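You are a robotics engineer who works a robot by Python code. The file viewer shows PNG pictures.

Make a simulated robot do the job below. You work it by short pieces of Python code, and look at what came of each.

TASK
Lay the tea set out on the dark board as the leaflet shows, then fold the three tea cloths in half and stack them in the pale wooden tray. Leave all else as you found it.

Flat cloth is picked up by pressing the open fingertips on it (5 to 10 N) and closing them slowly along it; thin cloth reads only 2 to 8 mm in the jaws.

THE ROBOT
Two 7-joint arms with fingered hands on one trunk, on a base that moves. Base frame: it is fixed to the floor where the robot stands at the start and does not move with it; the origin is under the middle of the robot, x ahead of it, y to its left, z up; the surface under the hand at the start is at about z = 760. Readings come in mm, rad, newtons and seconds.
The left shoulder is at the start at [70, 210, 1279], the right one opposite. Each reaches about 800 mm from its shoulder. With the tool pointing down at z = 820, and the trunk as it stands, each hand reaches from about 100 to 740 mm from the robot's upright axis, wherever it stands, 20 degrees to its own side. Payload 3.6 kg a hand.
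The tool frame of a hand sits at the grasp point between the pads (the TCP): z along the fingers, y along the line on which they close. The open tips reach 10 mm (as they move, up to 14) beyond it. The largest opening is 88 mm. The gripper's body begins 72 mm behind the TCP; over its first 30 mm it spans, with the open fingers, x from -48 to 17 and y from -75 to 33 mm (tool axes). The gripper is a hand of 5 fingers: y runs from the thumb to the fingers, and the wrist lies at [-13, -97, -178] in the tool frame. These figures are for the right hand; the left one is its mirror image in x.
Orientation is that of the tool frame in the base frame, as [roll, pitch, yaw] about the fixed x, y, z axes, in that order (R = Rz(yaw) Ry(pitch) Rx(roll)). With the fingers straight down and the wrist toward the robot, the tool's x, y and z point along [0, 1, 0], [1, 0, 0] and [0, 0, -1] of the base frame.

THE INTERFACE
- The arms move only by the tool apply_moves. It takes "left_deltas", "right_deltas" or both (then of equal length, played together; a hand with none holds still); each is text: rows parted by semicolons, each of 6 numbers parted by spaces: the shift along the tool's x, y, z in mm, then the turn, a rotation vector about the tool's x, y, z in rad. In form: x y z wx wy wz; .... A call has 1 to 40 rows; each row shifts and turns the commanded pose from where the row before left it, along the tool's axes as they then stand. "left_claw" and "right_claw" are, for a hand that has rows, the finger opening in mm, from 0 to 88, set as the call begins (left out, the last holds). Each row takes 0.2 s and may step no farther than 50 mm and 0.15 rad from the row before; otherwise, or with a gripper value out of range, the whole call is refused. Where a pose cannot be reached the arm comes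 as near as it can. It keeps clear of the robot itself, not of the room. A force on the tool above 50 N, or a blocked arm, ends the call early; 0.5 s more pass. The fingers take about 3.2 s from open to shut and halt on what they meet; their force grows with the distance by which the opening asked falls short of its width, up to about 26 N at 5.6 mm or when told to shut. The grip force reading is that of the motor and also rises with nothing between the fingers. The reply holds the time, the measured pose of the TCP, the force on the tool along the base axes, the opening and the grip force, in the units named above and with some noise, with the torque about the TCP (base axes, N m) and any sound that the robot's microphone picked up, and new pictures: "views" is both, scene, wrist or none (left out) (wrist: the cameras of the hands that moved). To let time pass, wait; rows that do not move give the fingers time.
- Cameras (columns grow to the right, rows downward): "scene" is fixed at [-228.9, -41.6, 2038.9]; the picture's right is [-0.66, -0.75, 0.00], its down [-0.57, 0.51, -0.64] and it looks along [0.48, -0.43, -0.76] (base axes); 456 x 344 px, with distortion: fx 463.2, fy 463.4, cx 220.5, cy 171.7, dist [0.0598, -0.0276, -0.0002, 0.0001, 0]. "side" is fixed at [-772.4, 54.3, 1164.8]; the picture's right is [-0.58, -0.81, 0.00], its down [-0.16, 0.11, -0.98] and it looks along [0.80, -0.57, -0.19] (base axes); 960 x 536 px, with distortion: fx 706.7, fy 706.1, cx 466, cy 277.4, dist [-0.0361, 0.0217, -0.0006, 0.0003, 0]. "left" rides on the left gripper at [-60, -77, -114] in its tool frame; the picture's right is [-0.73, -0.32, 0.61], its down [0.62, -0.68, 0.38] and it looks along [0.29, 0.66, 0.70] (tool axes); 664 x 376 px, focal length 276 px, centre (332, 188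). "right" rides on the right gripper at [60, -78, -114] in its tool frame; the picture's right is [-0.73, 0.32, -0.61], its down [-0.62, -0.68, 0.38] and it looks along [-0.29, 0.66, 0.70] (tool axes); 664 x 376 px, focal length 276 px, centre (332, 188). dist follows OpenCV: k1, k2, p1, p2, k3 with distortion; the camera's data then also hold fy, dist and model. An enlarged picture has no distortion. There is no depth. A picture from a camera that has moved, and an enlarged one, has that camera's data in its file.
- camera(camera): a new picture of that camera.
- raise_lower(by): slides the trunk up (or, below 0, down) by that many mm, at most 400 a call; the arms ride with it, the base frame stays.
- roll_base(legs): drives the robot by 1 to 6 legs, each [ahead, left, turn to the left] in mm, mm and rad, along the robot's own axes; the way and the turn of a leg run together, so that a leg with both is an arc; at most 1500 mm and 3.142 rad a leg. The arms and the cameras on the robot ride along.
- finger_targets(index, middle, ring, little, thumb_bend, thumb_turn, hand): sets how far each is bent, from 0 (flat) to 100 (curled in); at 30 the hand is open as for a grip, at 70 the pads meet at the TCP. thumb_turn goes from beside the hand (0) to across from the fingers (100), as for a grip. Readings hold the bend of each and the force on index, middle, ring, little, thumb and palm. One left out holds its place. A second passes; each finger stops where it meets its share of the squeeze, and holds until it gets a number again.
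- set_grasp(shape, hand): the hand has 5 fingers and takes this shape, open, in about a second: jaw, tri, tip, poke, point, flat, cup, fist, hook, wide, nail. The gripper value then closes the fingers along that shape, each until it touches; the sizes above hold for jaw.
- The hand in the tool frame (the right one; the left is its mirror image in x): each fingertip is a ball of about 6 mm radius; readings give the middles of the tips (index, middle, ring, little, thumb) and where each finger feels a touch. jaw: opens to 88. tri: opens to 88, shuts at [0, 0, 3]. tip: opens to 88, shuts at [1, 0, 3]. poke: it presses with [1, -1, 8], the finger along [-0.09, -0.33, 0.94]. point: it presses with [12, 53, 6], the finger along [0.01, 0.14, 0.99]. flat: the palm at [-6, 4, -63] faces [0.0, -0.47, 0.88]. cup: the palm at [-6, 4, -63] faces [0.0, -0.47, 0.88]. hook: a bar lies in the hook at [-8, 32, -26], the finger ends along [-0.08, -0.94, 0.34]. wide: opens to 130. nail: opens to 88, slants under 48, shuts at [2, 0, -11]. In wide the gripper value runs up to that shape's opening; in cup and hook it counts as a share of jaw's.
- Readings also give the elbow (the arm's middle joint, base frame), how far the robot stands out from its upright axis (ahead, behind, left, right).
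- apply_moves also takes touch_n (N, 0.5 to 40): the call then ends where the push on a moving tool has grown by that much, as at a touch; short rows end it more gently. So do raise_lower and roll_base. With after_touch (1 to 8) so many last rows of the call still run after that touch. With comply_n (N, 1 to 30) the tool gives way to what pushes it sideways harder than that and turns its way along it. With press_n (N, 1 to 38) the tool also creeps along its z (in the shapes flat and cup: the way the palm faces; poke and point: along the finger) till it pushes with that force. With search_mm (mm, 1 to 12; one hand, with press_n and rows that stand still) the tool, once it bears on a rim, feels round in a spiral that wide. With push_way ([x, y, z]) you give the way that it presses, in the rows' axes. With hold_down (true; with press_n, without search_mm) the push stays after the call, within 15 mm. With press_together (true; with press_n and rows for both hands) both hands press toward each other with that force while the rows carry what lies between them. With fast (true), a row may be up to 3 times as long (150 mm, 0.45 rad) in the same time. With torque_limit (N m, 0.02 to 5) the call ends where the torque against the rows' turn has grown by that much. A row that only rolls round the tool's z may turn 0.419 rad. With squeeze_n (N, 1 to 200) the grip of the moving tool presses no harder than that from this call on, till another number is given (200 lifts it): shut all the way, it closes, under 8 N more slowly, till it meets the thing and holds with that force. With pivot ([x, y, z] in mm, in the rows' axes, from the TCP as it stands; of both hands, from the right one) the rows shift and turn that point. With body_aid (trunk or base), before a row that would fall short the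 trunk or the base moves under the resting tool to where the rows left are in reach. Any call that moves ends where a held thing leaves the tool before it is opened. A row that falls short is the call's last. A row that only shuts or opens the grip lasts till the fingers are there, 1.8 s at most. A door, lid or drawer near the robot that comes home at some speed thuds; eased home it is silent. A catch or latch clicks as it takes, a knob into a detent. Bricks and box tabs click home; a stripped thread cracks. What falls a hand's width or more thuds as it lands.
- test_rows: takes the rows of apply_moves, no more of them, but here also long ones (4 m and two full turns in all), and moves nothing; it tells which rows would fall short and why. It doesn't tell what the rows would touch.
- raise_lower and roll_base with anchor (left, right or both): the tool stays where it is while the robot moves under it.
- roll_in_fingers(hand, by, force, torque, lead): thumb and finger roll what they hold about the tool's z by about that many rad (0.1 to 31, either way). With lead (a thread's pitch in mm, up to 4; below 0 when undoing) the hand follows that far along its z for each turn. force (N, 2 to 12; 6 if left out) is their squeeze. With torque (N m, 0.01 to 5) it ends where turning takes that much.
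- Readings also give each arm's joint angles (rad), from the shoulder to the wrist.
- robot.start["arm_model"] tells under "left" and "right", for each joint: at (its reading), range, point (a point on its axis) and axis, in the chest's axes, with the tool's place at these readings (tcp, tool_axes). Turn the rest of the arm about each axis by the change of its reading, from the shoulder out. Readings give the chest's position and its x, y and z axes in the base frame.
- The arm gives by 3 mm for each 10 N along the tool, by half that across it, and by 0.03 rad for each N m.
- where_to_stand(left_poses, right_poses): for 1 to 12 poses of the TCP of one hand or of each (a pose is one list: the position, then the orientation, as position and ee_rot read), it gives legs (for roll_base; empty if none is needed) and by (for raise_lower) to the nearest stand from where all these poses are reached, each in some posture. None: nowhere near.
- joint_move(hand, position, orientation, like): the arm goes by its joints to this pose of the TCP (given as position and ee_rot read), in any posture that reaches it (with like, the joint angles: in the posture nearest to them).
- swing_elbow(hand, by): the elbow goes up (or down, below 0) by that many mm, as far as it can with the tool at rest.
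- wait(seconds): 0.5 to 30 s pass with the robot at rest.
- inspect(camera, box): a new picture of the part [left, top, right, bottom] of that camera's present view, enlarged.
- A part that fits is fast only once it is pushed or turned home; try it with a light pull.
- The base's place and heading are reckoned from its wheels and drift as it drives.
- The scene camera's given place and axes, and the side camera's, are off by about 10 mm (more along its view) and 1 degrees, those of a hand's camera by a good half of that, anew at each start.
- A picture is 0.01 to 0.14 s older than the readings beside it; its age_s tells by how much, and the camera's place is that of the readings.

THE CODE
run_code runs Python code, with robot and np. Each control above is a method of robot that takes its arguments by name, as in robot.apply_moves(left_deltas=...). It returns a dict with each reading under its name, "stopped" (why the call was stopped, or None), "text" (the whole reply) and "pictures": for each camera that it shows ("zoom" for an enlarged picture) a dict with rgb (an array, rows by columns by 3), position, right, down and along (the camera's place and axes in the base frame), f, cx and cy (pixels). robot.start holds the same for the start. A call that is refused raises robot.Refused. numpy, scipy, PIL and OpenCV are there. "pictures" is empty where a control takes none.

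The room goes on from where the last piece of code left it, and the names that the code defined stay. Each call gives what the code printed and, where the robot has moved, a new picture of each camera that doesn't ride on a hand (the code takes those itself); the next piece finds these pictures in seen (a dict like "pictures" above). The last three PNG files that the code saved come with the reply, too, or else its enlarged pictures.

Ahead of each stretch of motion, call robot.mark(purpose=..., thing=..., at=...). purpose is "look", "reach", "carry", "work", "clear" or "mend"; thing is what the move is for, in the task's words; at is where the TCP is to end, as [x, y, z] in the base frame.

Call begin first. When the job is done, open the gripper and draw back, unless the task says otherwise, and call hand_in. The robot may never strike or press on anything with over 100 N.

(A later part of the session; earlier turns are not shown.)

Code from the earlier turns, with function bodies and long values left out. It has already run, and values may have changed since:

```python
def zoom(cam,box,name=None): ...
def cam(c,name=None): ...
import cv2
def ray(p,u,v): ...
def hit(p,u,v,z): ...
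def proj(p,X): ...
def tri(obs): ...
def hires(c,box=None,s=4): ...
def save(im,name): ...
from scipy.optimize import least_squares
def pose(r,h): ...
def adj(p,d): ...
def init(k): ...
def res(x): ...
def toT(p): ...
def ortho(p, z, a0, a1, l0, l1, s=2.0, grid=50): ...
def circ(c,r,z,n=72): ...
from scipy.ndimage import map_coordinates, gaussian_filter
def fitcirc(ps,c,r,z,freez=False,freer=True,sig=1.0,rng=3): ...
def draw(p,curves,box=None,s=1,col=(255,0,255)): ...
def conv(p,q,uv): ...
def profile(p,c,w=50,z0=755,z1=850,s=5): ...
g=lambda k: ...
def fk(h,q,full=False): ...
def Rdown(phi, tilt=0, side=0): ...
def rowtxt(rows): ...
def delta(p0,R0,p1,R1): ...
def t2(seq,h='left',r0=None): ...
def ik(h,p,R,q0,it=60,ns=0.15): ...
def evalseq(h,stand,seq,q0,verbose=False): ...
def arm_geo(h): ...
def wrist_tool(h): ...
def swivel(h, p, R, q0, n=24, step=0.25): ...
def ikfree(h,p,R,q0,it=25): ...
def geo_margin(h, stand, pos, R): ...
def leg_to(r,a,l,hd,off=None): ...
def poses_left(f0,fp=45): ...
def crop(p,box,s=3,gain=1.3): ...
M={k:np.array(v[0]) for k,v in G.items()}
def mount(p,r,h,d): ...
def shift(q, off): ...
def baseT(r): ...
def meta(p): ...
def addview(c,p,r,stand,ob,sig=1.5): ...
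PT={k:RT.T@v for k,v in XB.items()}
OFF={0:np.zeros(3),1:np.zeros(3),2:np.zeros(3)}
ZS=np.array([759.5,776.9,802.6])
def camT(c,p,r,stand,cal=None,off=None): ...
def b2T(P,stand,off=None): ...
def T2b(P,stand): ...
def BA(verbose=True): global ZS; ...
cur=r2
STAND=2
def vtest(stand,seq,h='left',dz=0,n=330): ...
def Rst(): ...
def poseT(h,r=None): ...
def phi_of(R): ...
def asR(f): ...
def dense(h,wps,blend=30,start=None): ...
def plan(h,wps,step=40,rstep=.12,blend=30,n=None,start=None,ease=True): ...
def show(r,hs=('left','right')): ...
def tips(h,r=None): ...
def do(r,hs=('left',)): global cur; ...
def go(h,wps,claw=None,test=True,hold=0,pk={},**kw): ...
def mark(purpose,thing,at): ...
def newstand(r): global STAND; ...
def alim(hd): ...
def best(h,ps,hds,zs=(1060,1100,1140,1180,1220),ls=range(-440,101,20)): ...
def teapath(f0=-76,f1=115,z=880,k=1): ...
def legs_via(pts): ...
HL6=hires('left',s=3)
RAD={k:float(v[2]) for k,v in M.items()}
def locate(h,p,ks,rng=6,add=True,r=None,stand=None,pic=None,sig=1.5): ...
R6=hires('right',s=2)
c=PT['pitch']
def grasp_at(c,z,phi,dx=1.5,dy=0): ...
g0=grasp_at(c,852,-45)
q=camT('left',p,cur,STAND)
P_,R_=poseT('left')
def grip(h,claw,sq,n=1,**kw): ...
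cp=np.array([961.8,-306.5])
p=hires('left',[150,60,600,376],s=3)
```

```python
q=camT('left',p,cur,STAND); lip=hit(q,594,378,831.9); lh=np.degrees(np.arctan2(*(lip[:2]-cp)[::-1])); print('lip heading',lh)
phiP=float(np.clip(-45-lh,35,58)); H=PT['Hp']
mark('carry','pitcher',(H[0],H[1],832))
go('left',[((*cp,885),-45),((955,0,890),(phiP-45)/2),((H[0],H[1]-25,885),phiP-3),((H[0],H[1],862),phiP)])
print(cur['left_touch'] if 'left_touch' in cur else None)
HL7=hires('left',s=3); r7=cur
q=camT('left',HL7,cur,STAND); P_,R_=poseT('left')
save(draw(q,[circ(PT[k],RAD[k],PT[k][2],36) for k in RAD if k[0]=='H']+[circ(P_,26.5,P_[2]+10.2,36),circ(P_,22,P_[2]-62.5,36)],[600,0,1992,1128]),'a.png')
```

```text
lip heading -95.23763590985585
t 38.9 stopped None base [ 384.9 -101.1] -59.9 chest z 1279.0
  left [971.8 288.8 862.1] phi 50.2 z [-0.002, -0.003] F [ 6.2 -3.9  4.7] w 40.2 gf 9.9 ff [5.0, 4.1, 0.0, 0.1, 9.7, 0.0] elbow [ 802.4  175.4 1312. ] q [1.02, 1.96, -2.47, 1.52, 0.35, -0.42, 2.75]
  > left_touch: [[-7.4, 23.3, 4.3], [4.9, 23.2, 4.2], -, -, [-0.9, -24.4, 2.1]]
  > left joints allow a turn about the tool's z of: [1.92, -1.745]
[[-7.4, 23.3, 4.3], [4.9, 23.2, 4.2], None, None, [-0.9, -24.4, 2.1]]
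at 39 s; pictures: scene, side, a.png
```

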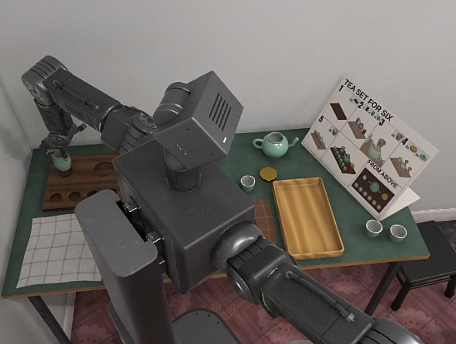

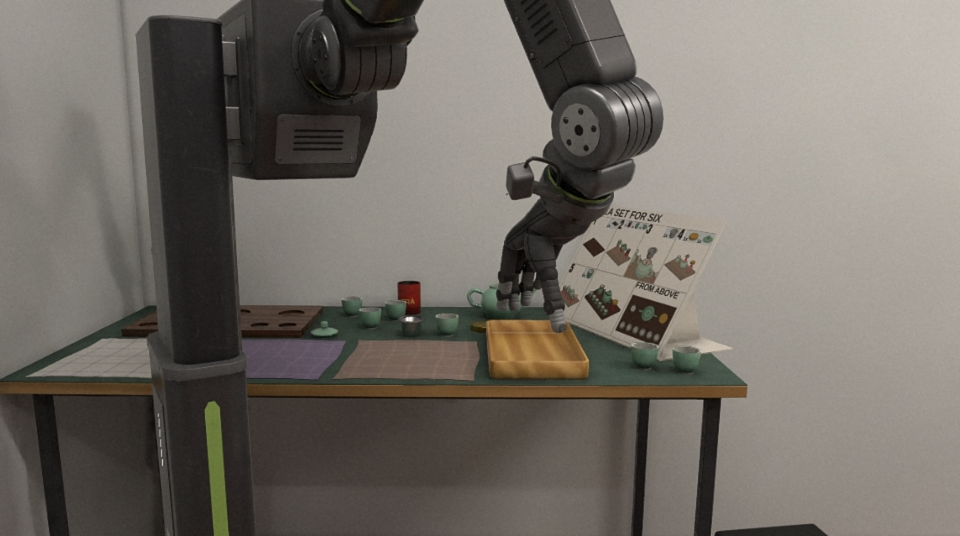

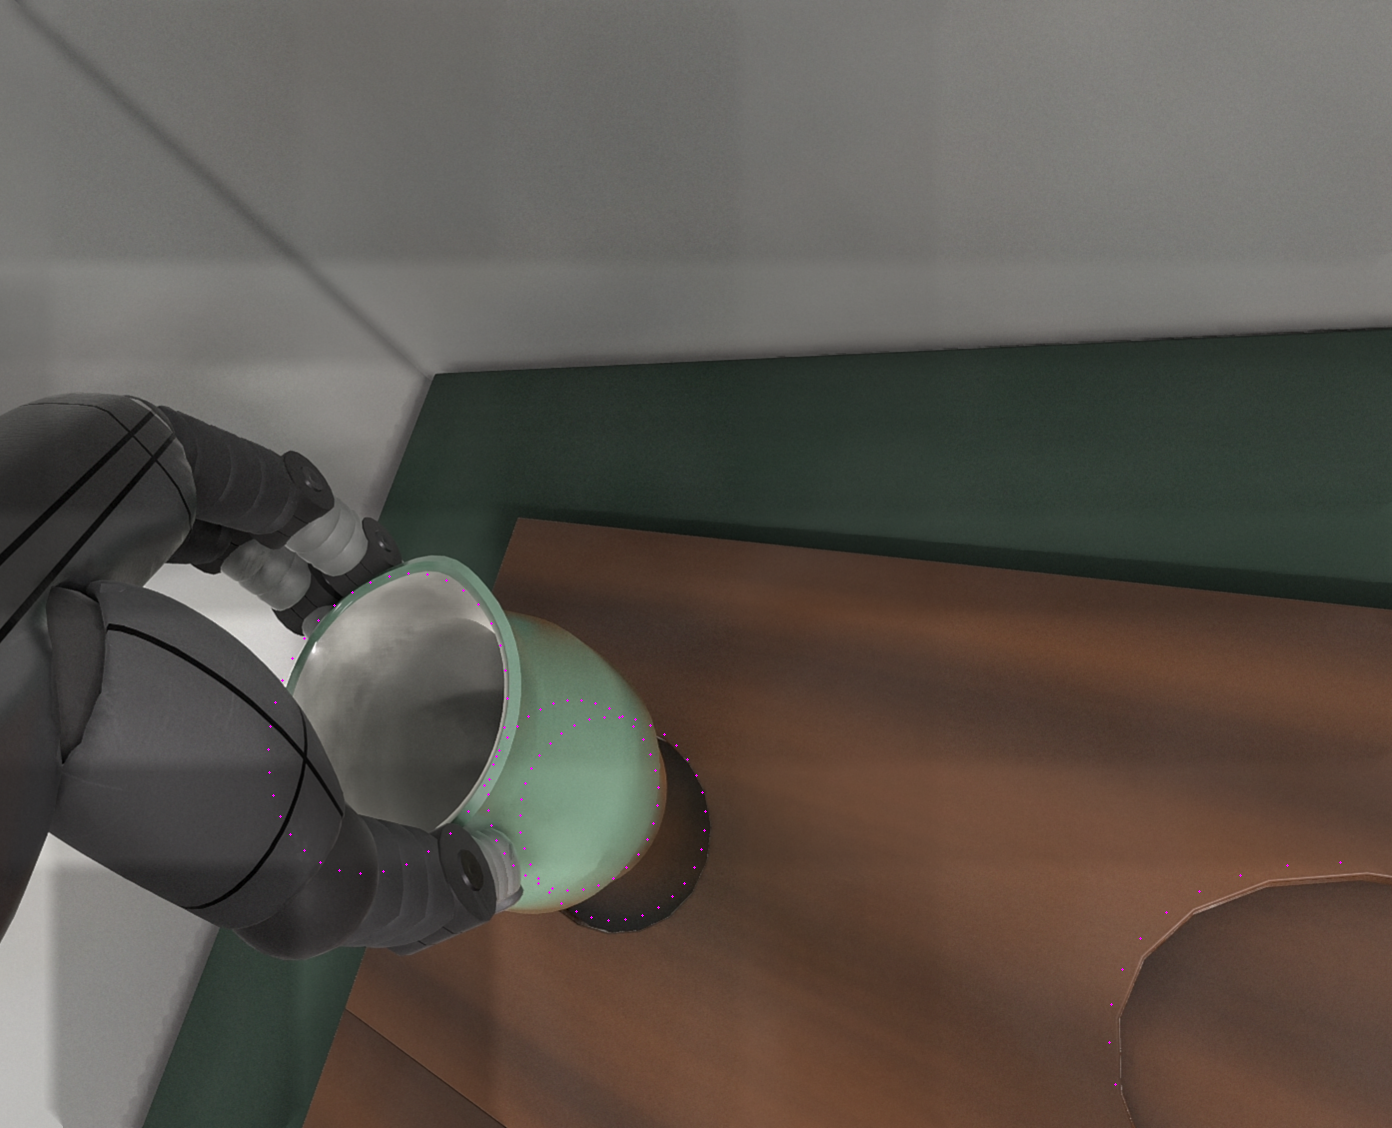

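```python
def edgefit(q,c,r,z,angs,w=14,pol=None,fit='xy',it=2,sig=1.2,rr=None):
    # radial edge search on given angles (deg), robust circle fit
    im=gaussian_filter(q['rgb'].astype(np.float32),(sig,sig,0)); c=np.array(c[:2],float); t=np.radians(np.array(angs,float))
    for k in range(it):
        ww=(rr or 5) if k==0 else 1.5
        d=np.arange(-ww,ww+.01,.1); P=np.stack([c[0]+np.outer(np.cos(t),r+d),c[1]+np.outer(np.sin(t),r+d),np.full((len(t),len(d)),z)],-1)
        uv=proj(q,P.reshape(-1,3)); v=np.stack([map_coordinates(im[...,j],[uv[:,1],uv[:,0]],order=1,mode='nearest') for j in range(3)],-1).reshape(len(t),len(d),3)
        g=np.linalg.norm(np.gradient(v,axis=1),axis=2); j=g.argmax(1); E=P[np.arange(len(t)),j,:2]
        s=least_squares(lambda x:np.linalg.norm(E-x[:2],axis=1)-(x[2] if fit=='xyr' else r),np.r_[c,r],loss='cauchy',f_scale=.3)
        c=s.x[:2]; r=s.x[2] if fit=='xyr' else r
    return c,r,np.median(np.abs(s.fun)).round(2)
def visible(q,c,r,z,test):
    a=np.arange(0,360,4); uv=proj(q,np.stack([c[0]+r*np.cos(np.radians(a)),c[1]+r*np.sin(np.radians(a)),np.full(len(a),z)],1))
    H_,W_=q['rgb'].shape[:2]; return [x for x,(u,v) in zip(a,uv) if 15<u<W_-15 and 15<v<H_-15 and test(u,v)]
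q=camT('left',HL7,r7,STAND); ob={'tBL':(1036,374,2),'BdBL':(1119,518,2)}
for k,tst in (('Hp',lambda u,v:(u-1150)*.8+(v-790)*.6>85 and v>740),('Ht',lambda u,v:True)):
    c_,r_,e=edgefit(q,PT[k],RAD[k],PT[k][2],visible(q,PT[k],RAD[k],PT[k][2],tst)); print(k,c_-PT[k][:2],e); ob[k]=(*proj(q,[*c_,PT[k][2]])[0],2 if k=='Hp' else 4)
addview('left',HL7,r7,STAND,ob); BA(); BA(False)
for k in RAD: print(k,PT[k],end='; ')
P_,R_=poseT('left'); print('\nTCP',P_,OFF[STAND])
zs=hires('scene',[35,125,111,182],s=6); qs=camT('scene',zs,cur,STAND)
save(draw(qs,[circ(PT['Hp'],RAD['Hp'],PT['Hp'][2],24),circ(P_,22,P_[2]-62.5,24),circ(P_,29,P_[2]-31,24)],None,3),'a.png')
q=camT('left',HL7,r7,STAND)
save(draw(q,[circ(PT['Hp'],RAD['Hp'],PT['Hp'][2],36),circ(P_,26.5,P_[2]+9.2,36),circ(P_,29,P_[2]-31,36)],[800,480,1400,1000],2),'b.png')
```

```text
Hp [-2.1 -1.7] 0.13
Ht [-1.6 -1.8] 0.15
scene 0 rms px 0.6 worst BdBL 2.2 [-0.  0. -0.]
side 0 rms px 0.6 worst #right0 2.0 [-0. -0. -0.]
side 1 rms px 0.8 worst #right0 1.8 [ 0.  0. -0.]
side 2 rms px 0.9 worst #left4 1.5 [ 0. -0. -0.]
left 0 rms px 0.8 worst #left2 4.0 [0.1 0.  0.1]
right 0 rms px 1.2 worst #right4 5.1 [-0.1 -0.  -0.2]
left 1 rms px 0.4 worst BdBR 1.2 [-0.   0.   0.1]
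left 2 rms px 0.4 worst pBR 0.9 [ 0.   0.2 -0. ]
right 1 rms px 0.3 worst c6 0.5 [ 0.   0.1 -0.1]
right 2 rms px 0.2 worst lfBL 0.4 [-0.  -0.1  0. ]
left 5 rms px 0.4 worst pot 1.0 [ 0.1  0.2 -0.3]
left 5 rms px 0.5 worst BdBL 0.9 [-0.1 -0.2 -0. ]
Z [759.  776.6 802.5]
scene [ 2.5  9.8 15.8] [0.08, -0.23, -0.27]
side [7.4 2.3 0.2] [-0.43, -0.34, -0.0]
left [-0.2 -1.6 -6.4] [0.07, 0.07, -0.14]
right [-3.6 -0.5 -2.3] [-0.43, -0.66, -0.22]
stand 1 [ 1.2 -2. ] 0.27
stand 2 [ 1.5 -2. ] 0.27
stand 3 [ 0. -0.] -0.0
stand 4 [ 0. -0.] 0.0
stand 5 [ 1.2 -1.2] 0.36
Hp [969.2 288.8 776.7]; Ht [969.5 153.9 776.7]; Hc [969.7  19.1 776.6]; H0 [855.1 309.  776.7]; H1 [854.9 247.2 776.6]; H2 [855.  185.3 776.6]; H3 [854.8 123.2 776.6]; H4 [855.   61.3 776.6]; H5 [855.   -0.9 776.6]; c1 [1012.5 -117.5  802.5]; c2 [ 973.6 -227.6  802.5]; c3 [ 898.5 -177.7  802.5]; c4 [ 839.2 -353.2  802.5]; c5 [ 611.3 -727.8  802.4]; c6 [ 586.  -797.7  802.5]; caddy [1051.  -252.8  835.3]; pitch [ 961.4 -306.4  831.9]; pot [1001.5 -477.9  841.1]; str [ 833.5 -276.9  797.5]; gold [ 889.2 -436.6  772.5]; lid [828.3 -88.  769.9]; 
TCP [972.3 289.8 862.1] [ 1.2 -1.2  0. ]
at 39 s; pictures: a.png, b.png
```

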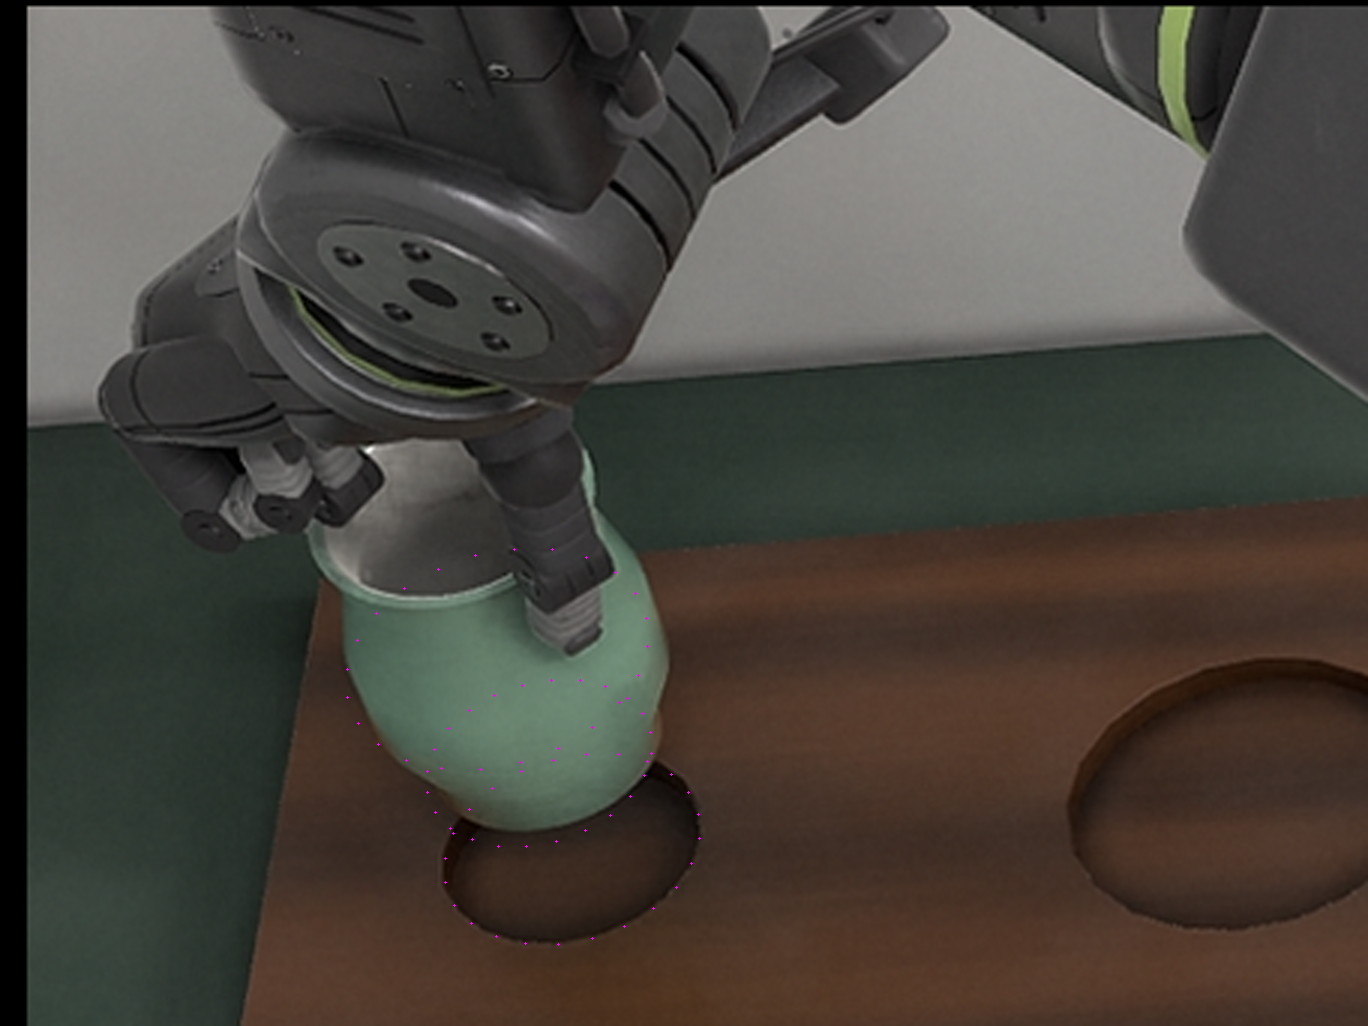

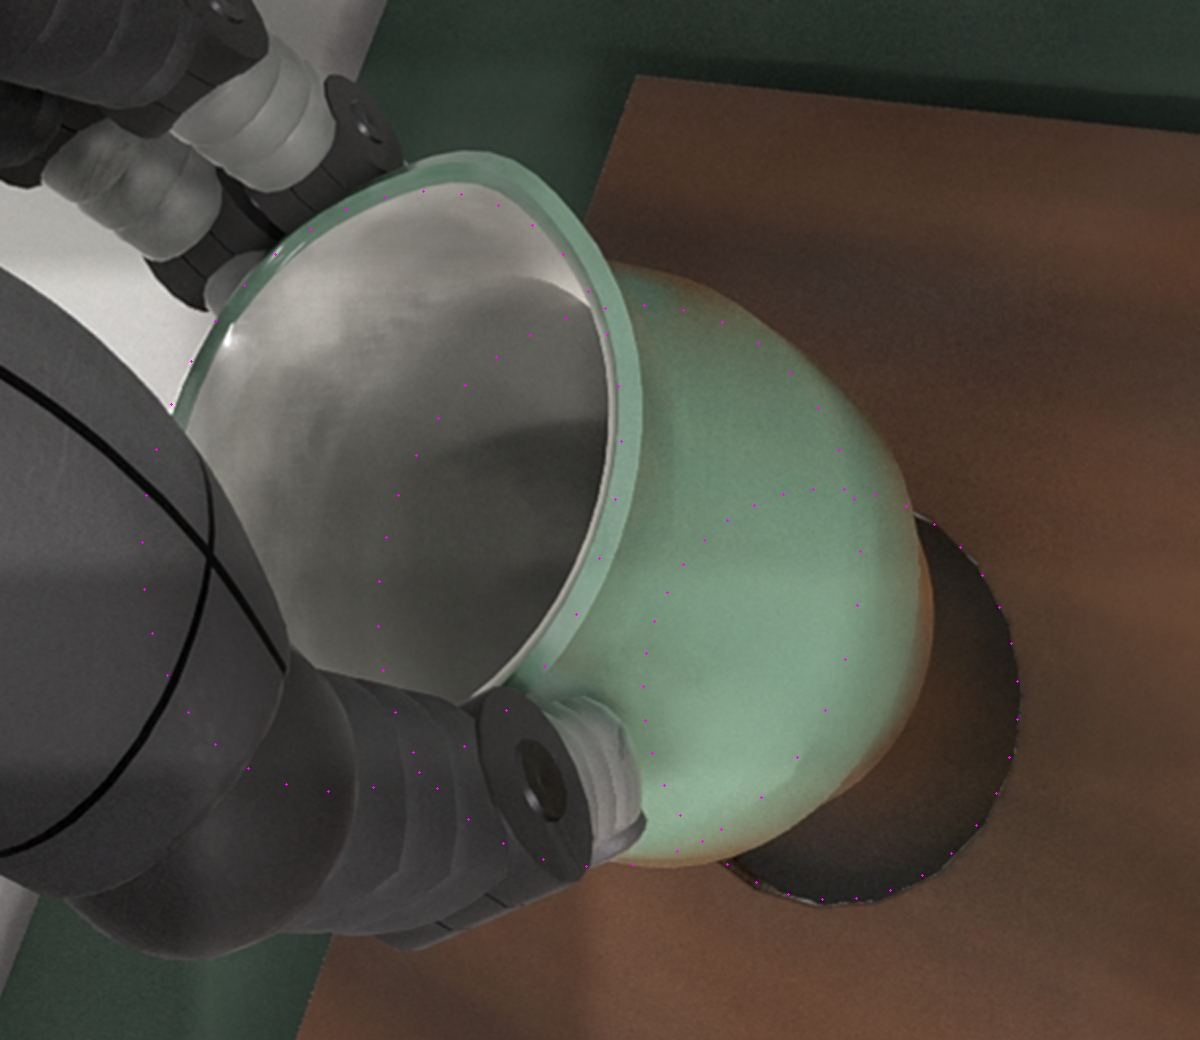

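```python
zb=P_[2]-62.6
f1=edgefit(qs,P_[:2]+[3,-3],22,zb,range(125,250,4),fit='xyr',rr=2.5); f2=edgefit(qs,P_[:2]+[3,-3],22,zb,range(125,250,4),rr=2.5); print(f1,f2,P_)
f3=edgefit(q,P_[:2]+[1,-1],26.5,P_[2]+10,list(range(45,110,3))+list(range(-100,-40,3)),fit='xyr',rr=1.5); print(f3)
zd=hires('side',[110,265,200,345],s=6); qd=camT('side',zd,cur,STAND)
save(draw(qs,[circ(f2[0],22,zb,24),circ(f2[0],29,zb+31,24),circ(f2[0],26.5,zb+72.8,24)],[60,100,280,330],4),'a.png')
save(draw(q,[circ(f3[0],f3[1],P_[2]+10,36),circ(f2[0],29,zb+31,36),circ(f2[0],29,zb+21,36)],[800,480,1400,1000],2),'b.png')
```

```text
(array([977.1, 288.9]), np.float64(22.459881795093892), np.float64(0.1)) (array([976.6, 288.8]), 22, np.float64(0.16)) [972.3 289.8 862.1]
(array([974.3, 288.2]), np.float64(26.590651271155643), np.float64(0.04))
at 39 s; pictures: a.png, b.png
```

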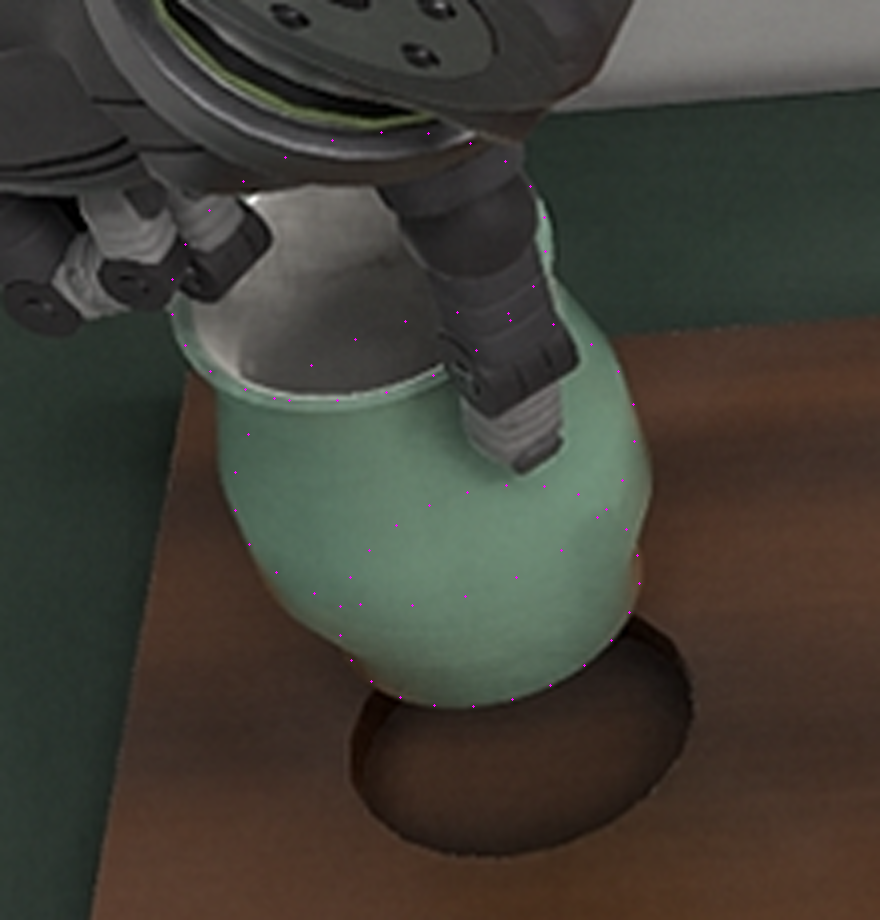

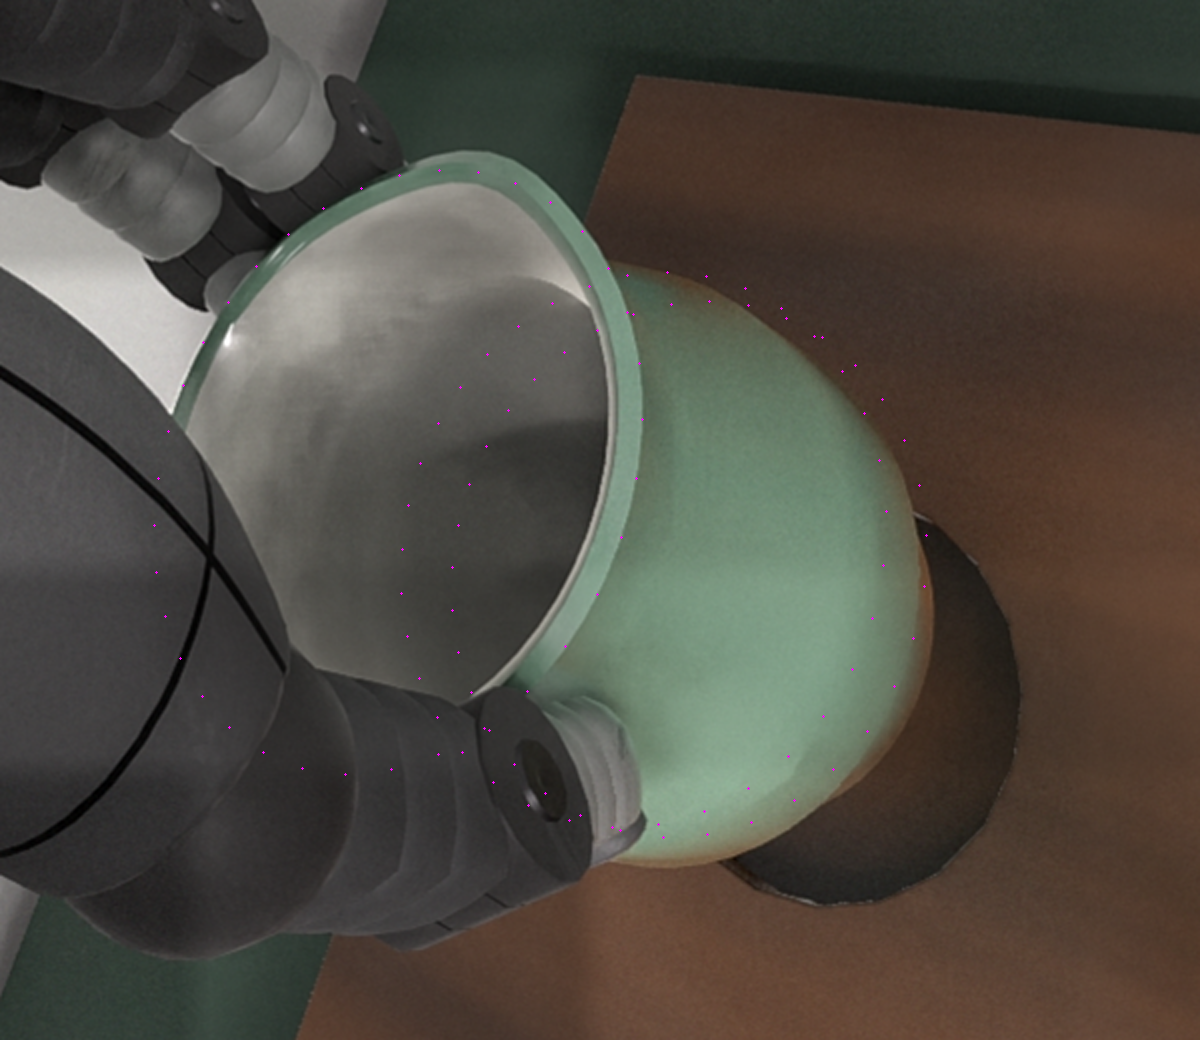

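```python
def down(h,dz,touch=4,step=4,**kw):
    P,R=poseT(h); n=int(np.ceil(dz/step)); row=np.r_[R.T@np.array([0,0,-dz/n]),0,0,0]
    return do(robot.apply_moves(**{h+'_deltas':rowtxt([row]*n)},touch_n=touch,**kw),(h,))
tgt=PT['Hp'][:2]-[2.7,-1.4]
go('left',[((*tgt,850),phiP),((*tgt,842),phiP)],pk=dict(step=10,blend=6))
down('left',15,3.5,3)
```

```text
t 40.2 stopped None base [ 385.3 -100. ] -59.9 chest z 1278.6
  left [966.8 290.1 843.1] phi 50.2 z [-0.002, 0.006] F [ 6.8 -3.5  4.8] w 40.0 gf 10.0 ff [5.0, 3.8, 0.1, 0.0, 9.3, 0.0] elbow [ 821.8  160.6 1298. ] q [0.99, 1.86, -2.56, 1.49, 0.21, -0.42, 3.02]
  > left_touch: [[-7.1, 23.0, 3.8], [5.9, 22.5, 3.8], -, -, [0.2, -22.8, 3.8]]
  > left joints allow a turn about the tool's z of: [0.0, -1.745]
t 40.7 stopped None base [ 385.3 -100. ] -59.9 chest z 1278.6
  left [966.9 289.9 843.1] phi 50.0 z [-0.002, 0.006] F [ 0.1 -0.  -0.3] w 40.0 gf 10.5 ff [5.3, 3.9, 0.0, 0.0, 9.5, 0.0] elbow [ 821.8  160.6 1297. ] q [0.99, 1.86, -2.56, 1.49, 0.21, -0.42, 3.01]
  > left_touch: [[-7.0, 23.2, 3.8], [6.1, 23.5, 3.7], -, -, [0.6, -23.2, 2.7]]
  > left hand out of reach, approached as far as the arm can: row 1 (row 1: joint 3, 7 at its end (1 is at the shoulder); short by 4.0 mm and 0.0 rad)
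  > left joints allow a turn about the tool's z of: [0.0, -1.745]
at 41 s; pictures: scene, side
```

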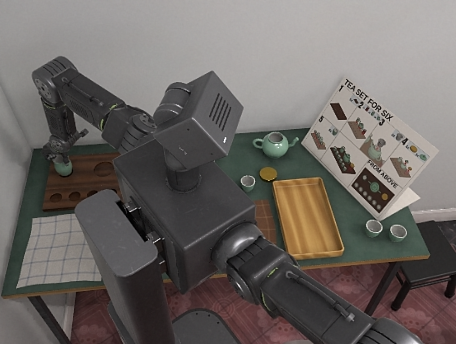

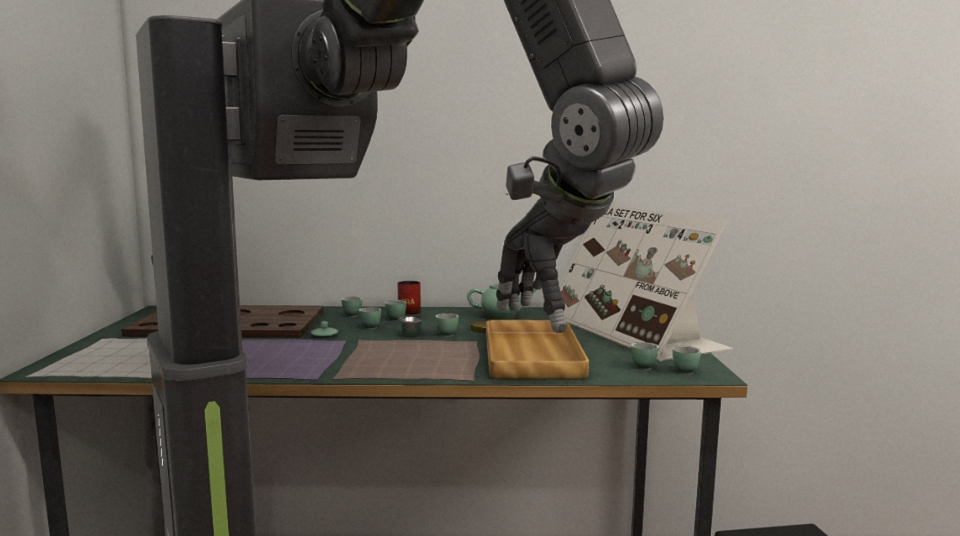

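```python
do(robot.raise_lower(by=-15,touch_n=3.5))
p=hires('left',[250,130,500,376],s=3); save(p,'a.png')
zs=hires('scene',[35,125,111,182],s=6); save(cv2.resize(zs['rgb'],None,fx=2,fy=2),'b.png')
```

```text
t 42.3 stopped the force on the tool changed by as much as was asked; the commanded pose is now the measured one base [ 385.3 -100. ] -59.9 chest z 1268.5
  left [966.9 290.4 832.1] phi 50.0 z [-0.002, 0.006] F [-1.1 -1.4  1.4] w 40.0 gf 10.3 ff [4.6, 3.8, 0.1, 0.0, 9.7, 0.0] elbow [ 821.8  160.6 1287. ] q [1.0, 1.86, -2.57, 1.49, 0.21, -0.42, 3.01]
  > left_touch: [[-6.4, 24.3, 3.7], [5.4, 23.4, 5.1], -, -, [-2.1, -22.5, 3.0]]
  > stopped: the force on the tool changed by as much as was asked; the commanded pose is now the measured one
at 42 s; pictures: scene, side, a.png, b.png
```

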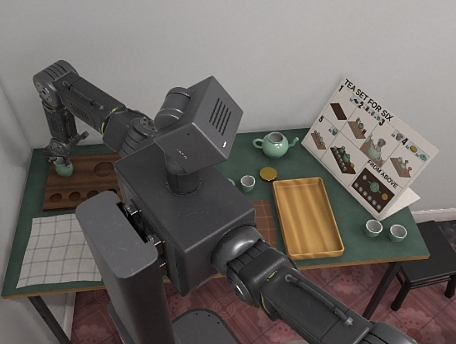

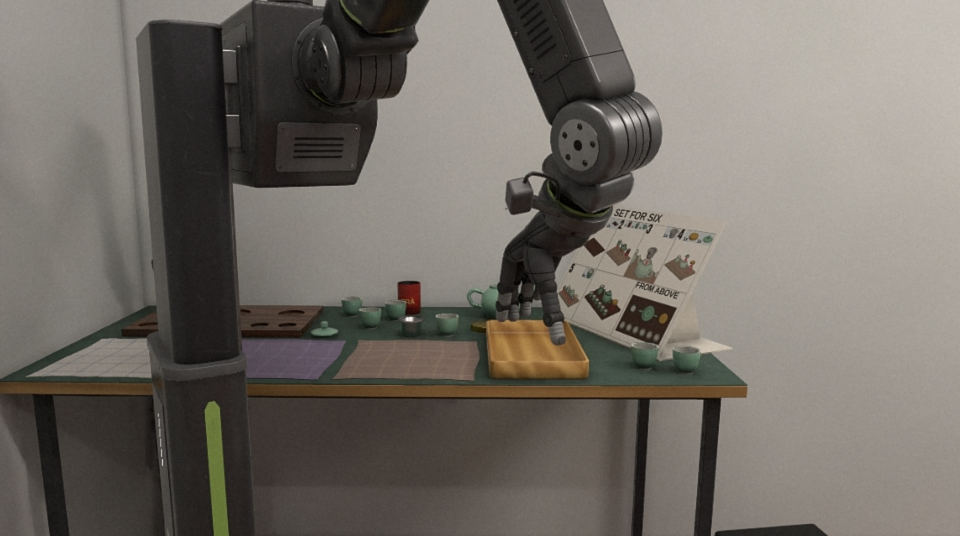

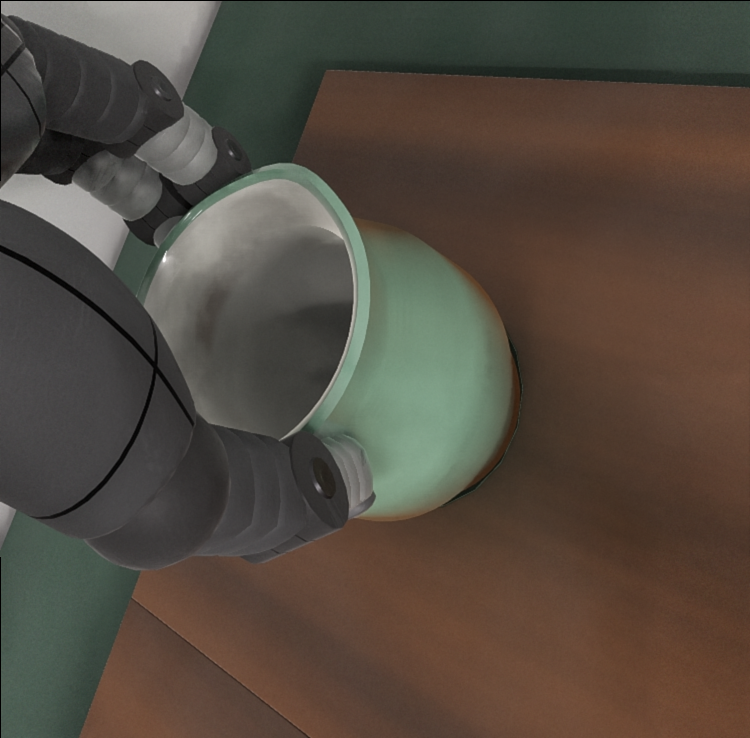

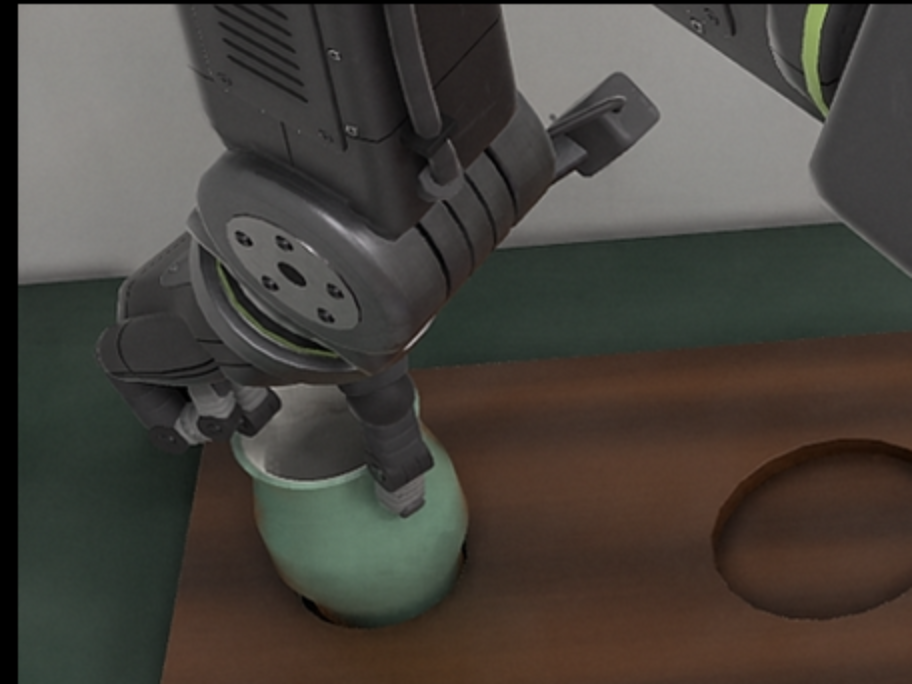

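```python
def release(h,claw,n=1): return do(robot.apply_moves(**{h+'_deltas':rowtxt([np.zeros(6)]*n),h+'_claw':claw}),(h,))
P_,R_=poseT('left')
mark('clear','pitcher',P_+[0,0,45])
release('left',70)
c=PT['caddy']; mark('reach','tea caddy',(c[0],c[1],823))
go('left',[(P_+[0,0,52],50),((975,200,890),32),((1025,-170,885),-24),((c[0],c[1],878),-30),((c[0],c[1],856),-30)],pk=dict(blend=22))
HL8=hires('left',[200,0,664,376],s=3); q=camT('left',HL8,cur,STAND)
f=edgefit(q,c,27.5,c[2],visible(q,c,27.5,c[2],lambda u,v:v<600+(u-200)*.9),fit='xyr',rr=2); print(f,c,poseT('left')[0])
save(draw(q,[circ(f[0],f[1],c[2],36),circ(PT['pot'],28.5,PT['pot'][2],36)]),'a.png')
```

```text
t 44.1 stopped None base [ 385.3 -100. ] -59.9 chest z 1268.5
  left [966.6 290.3 832.1] phi 50.0 z [-0.002, 0.006] F [-0.7 -0.6 -1. ] w 71.3 gf 0.1 ff [0.0, 0.0, 0.1, 0.1, 0.0, 0.0] elbow [ 821.8  160.6 1286. ] q [1.01, 1.86, -2.57, 1.49, 0.21, -0.42, 3.01]
  > left_mean force: [-1.08, -0.49, -0.85]
  > right_mean force: [0.16, -0.1, 0.45]
  > left joints allow a turn about the tool's z of: [0.0, -1.745]
t 49.0 stopped None base [ 385.3 -100. ] -59.9 chest z 1268.2
  left [1051.6 -253.1  855.3] phi -30.1 z [-0.004, 0.0] F [-4.9  2.7 -4.7] w 71.3 gf 0.2 ff [0.0, 0.0, 0.1, 0.0, 0.1, 0.0] elbow [ 891.    30.4 1205. ] q [0.83, 1.34, -1.46, 1.59, 0.57, -0.65, 1.39]
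  > left joints allow a turn about the tool's z of: [0.349, -2.094]
(array([1051.3, -252. ]), np.float64(27.90944915149035), np.float64(0.18)) [1051.  -252.8  835.3] [1051.6 -253.1  855.3]
at 49 s; pictures: scene, side, a.png
```

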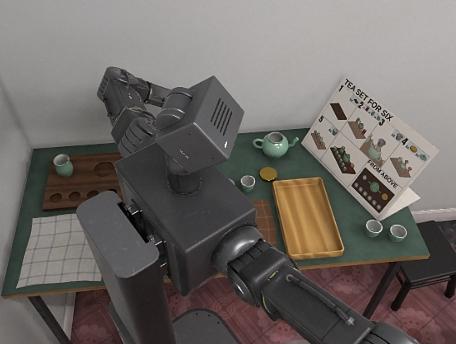

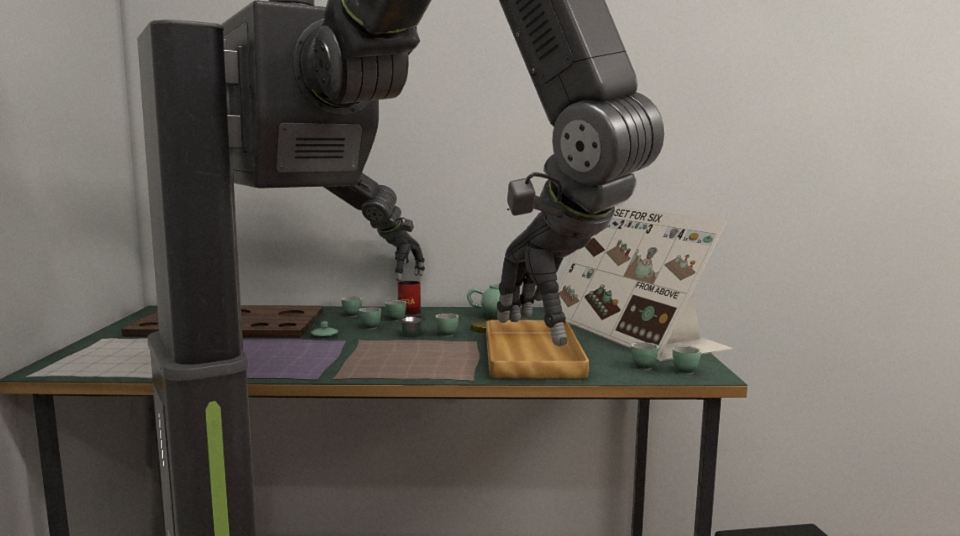

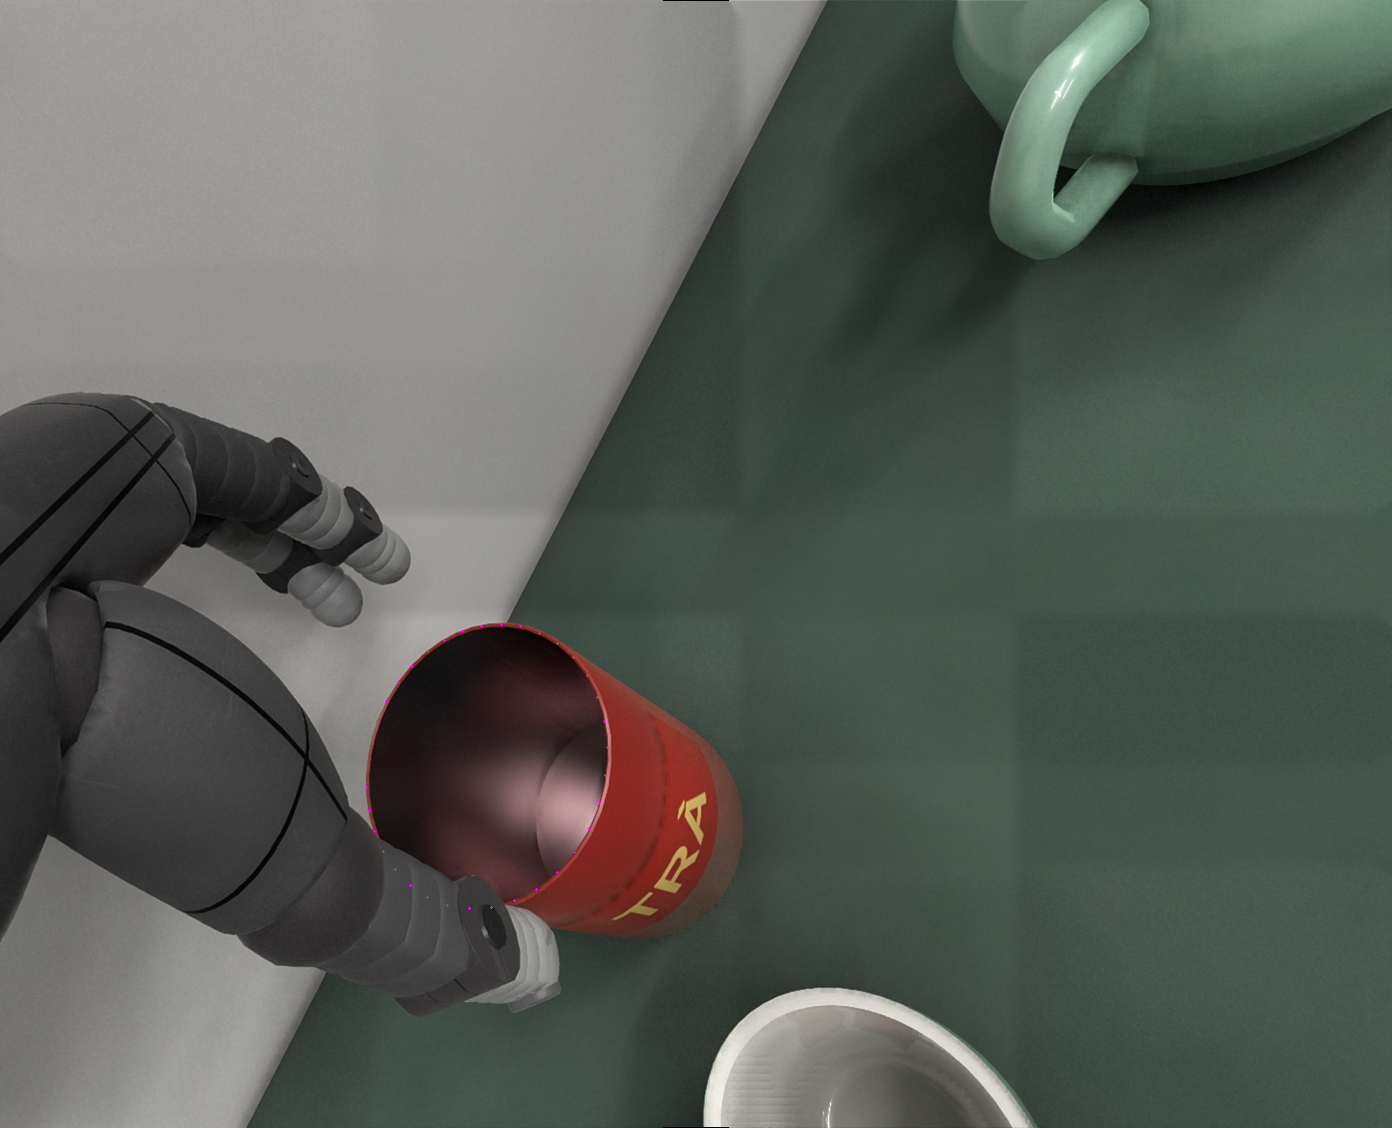

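```python
cc=f[0].copy()
go('left',[((*cc,824),-30)],pk=dict(step=15))
grip('left',35,9); zg=poseT('left')[0][2]
def inhand(rad,dz,box=[250,130,500,376],test=None,pic=None,rr=2.5,h='left'):
    p=hires(h,box,s=3); q=camT(h,p,cur,STAND); P,R=poseT(h)
    # leave out what the thumb hides (tool angles)
    ph=phi_of(R); angs=[ph+a*(1 if h=='left' else -1) for a in range(-130,45,4)]
    f=edgefit(q,P,rad,P[2]+dz,angs,fit='xyr',rr=rr); off=R.T@np.r_[f[0]-P[:2],0]
    print('in hand: centre',f[0],'r %.1f'%f[1],'err',f[2],'tool xy',off[:2])
    if pic: save(draw(q,[circ(f[0],f[1],P[2]+dz,36)]),pic)
    return f[0]-P[:2]
o=inhand(27.9,835.3-zg)
H=PT['Hc']; mark('carry','tea caddy',(H[0],H[1],zg+10.4))
go('left',[((*cc,885),-30),((H[0]+8,H[1]-30,885),-30),((H[0]-o[0],H[1]-o[1],872),-30),((H[0]-o[0],H[1]-o[1],zg+32),-30)],pk=dict(blend=22))
o=inhand(27.9,835.3-zg)
HL9=hires('left',[200,0,664,376],s=3); r9=cur; q=camT('left',HL9,cur,STAND); P_,R_=poseT('left')
save(draw(q,[circ(PT[k],RAD[k],PT[k][2],36) for k in('Hc','c1')]+[circ(P_[:2]+o,27.9,P_[2]+835.3-zg,36),circ(P_[:2]+o,27.9,P_[2]+759-zg,36)]),'a.png')
```

```text
t 50.1 stopped None base [ 385.3 -100. ] -59.9 chest z 1268.2
  left [1052.  -251.8  823.7] phi -30.1 z [0.002, 0.001] F [-3.9  2.6 -4.5] w 71.3 gf 0.1 ff [0.0, 0.1, 0.1, 0.0, 0.0, 0.0] elbow [ 890.7   19.  1187. ] q [0.77, 1.28, -1.46, 1.5, 0.49, -0.6, 1.46]
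  > left joints allow a turn about the tool's z of: [0.349, -2.094]
t 51.5 stopped None base [ 385.3 -100. ] -59.9 chest z 1268.2
  left [1052.2 -251.7  823.7] phi -30.1 z [0.004, -0.0] F [-4.6  2.6 -4. ] w 50.4 gf 9.7 ff [4.3, 4.0, 0.0, 0.0, 7.6, 0.0] elbow [ 890.7   19.  1187. ] q [0.77, 1.28, -1.46, 1.5, 0.49, -0.6, 1.46]
  > left_mean force: [-2.09, 4.98, -4.18]
  > left_touch: [[-6.9, 27.1, 2.9], [6.3, 24.5, 3.2], -, -, [-1.9, -28.7, 3.5]]
  > right_mean force: [-0.33, -0.1, 0.49]
  > left joints allow a turn about the tool's z of: [0.349, -2.094]
in hand: centre [1052.7 -252.8] r 27.5 err 0.17 tool xy [-0.8  1. ]
t 54.3 stopped None base [ 385.3 -100. ] -59.9 chest z 1268.3
  left [967.4  20.3 857.1] phi -29.9 z [-0.001, -0.002] F [-4.8  2.  -5. ] w 50.4 gf 8.8 ff [4.1, 3.9, 0.1, 0.0, 7.5, 0.1] elbow [ 796.1  184.  1292. ] q [1.18, 2.0, -2.28, 1.91, -0.48, -0.3, 2.21]
  > left_touch: [[-6.5, 26.0, 3.4], [6.6, 25.3, 3.2], -, -, [-0.8, -29.0, 3.1]]
  > left joints allow a turn about the tool's z of: [1.745, -2.269]
in hand: centre [967.2  19.7] r 27.9 err 0.09 tool xy [-0.6  0.1]
at 54 s; pictures: scene, side, a.png
```

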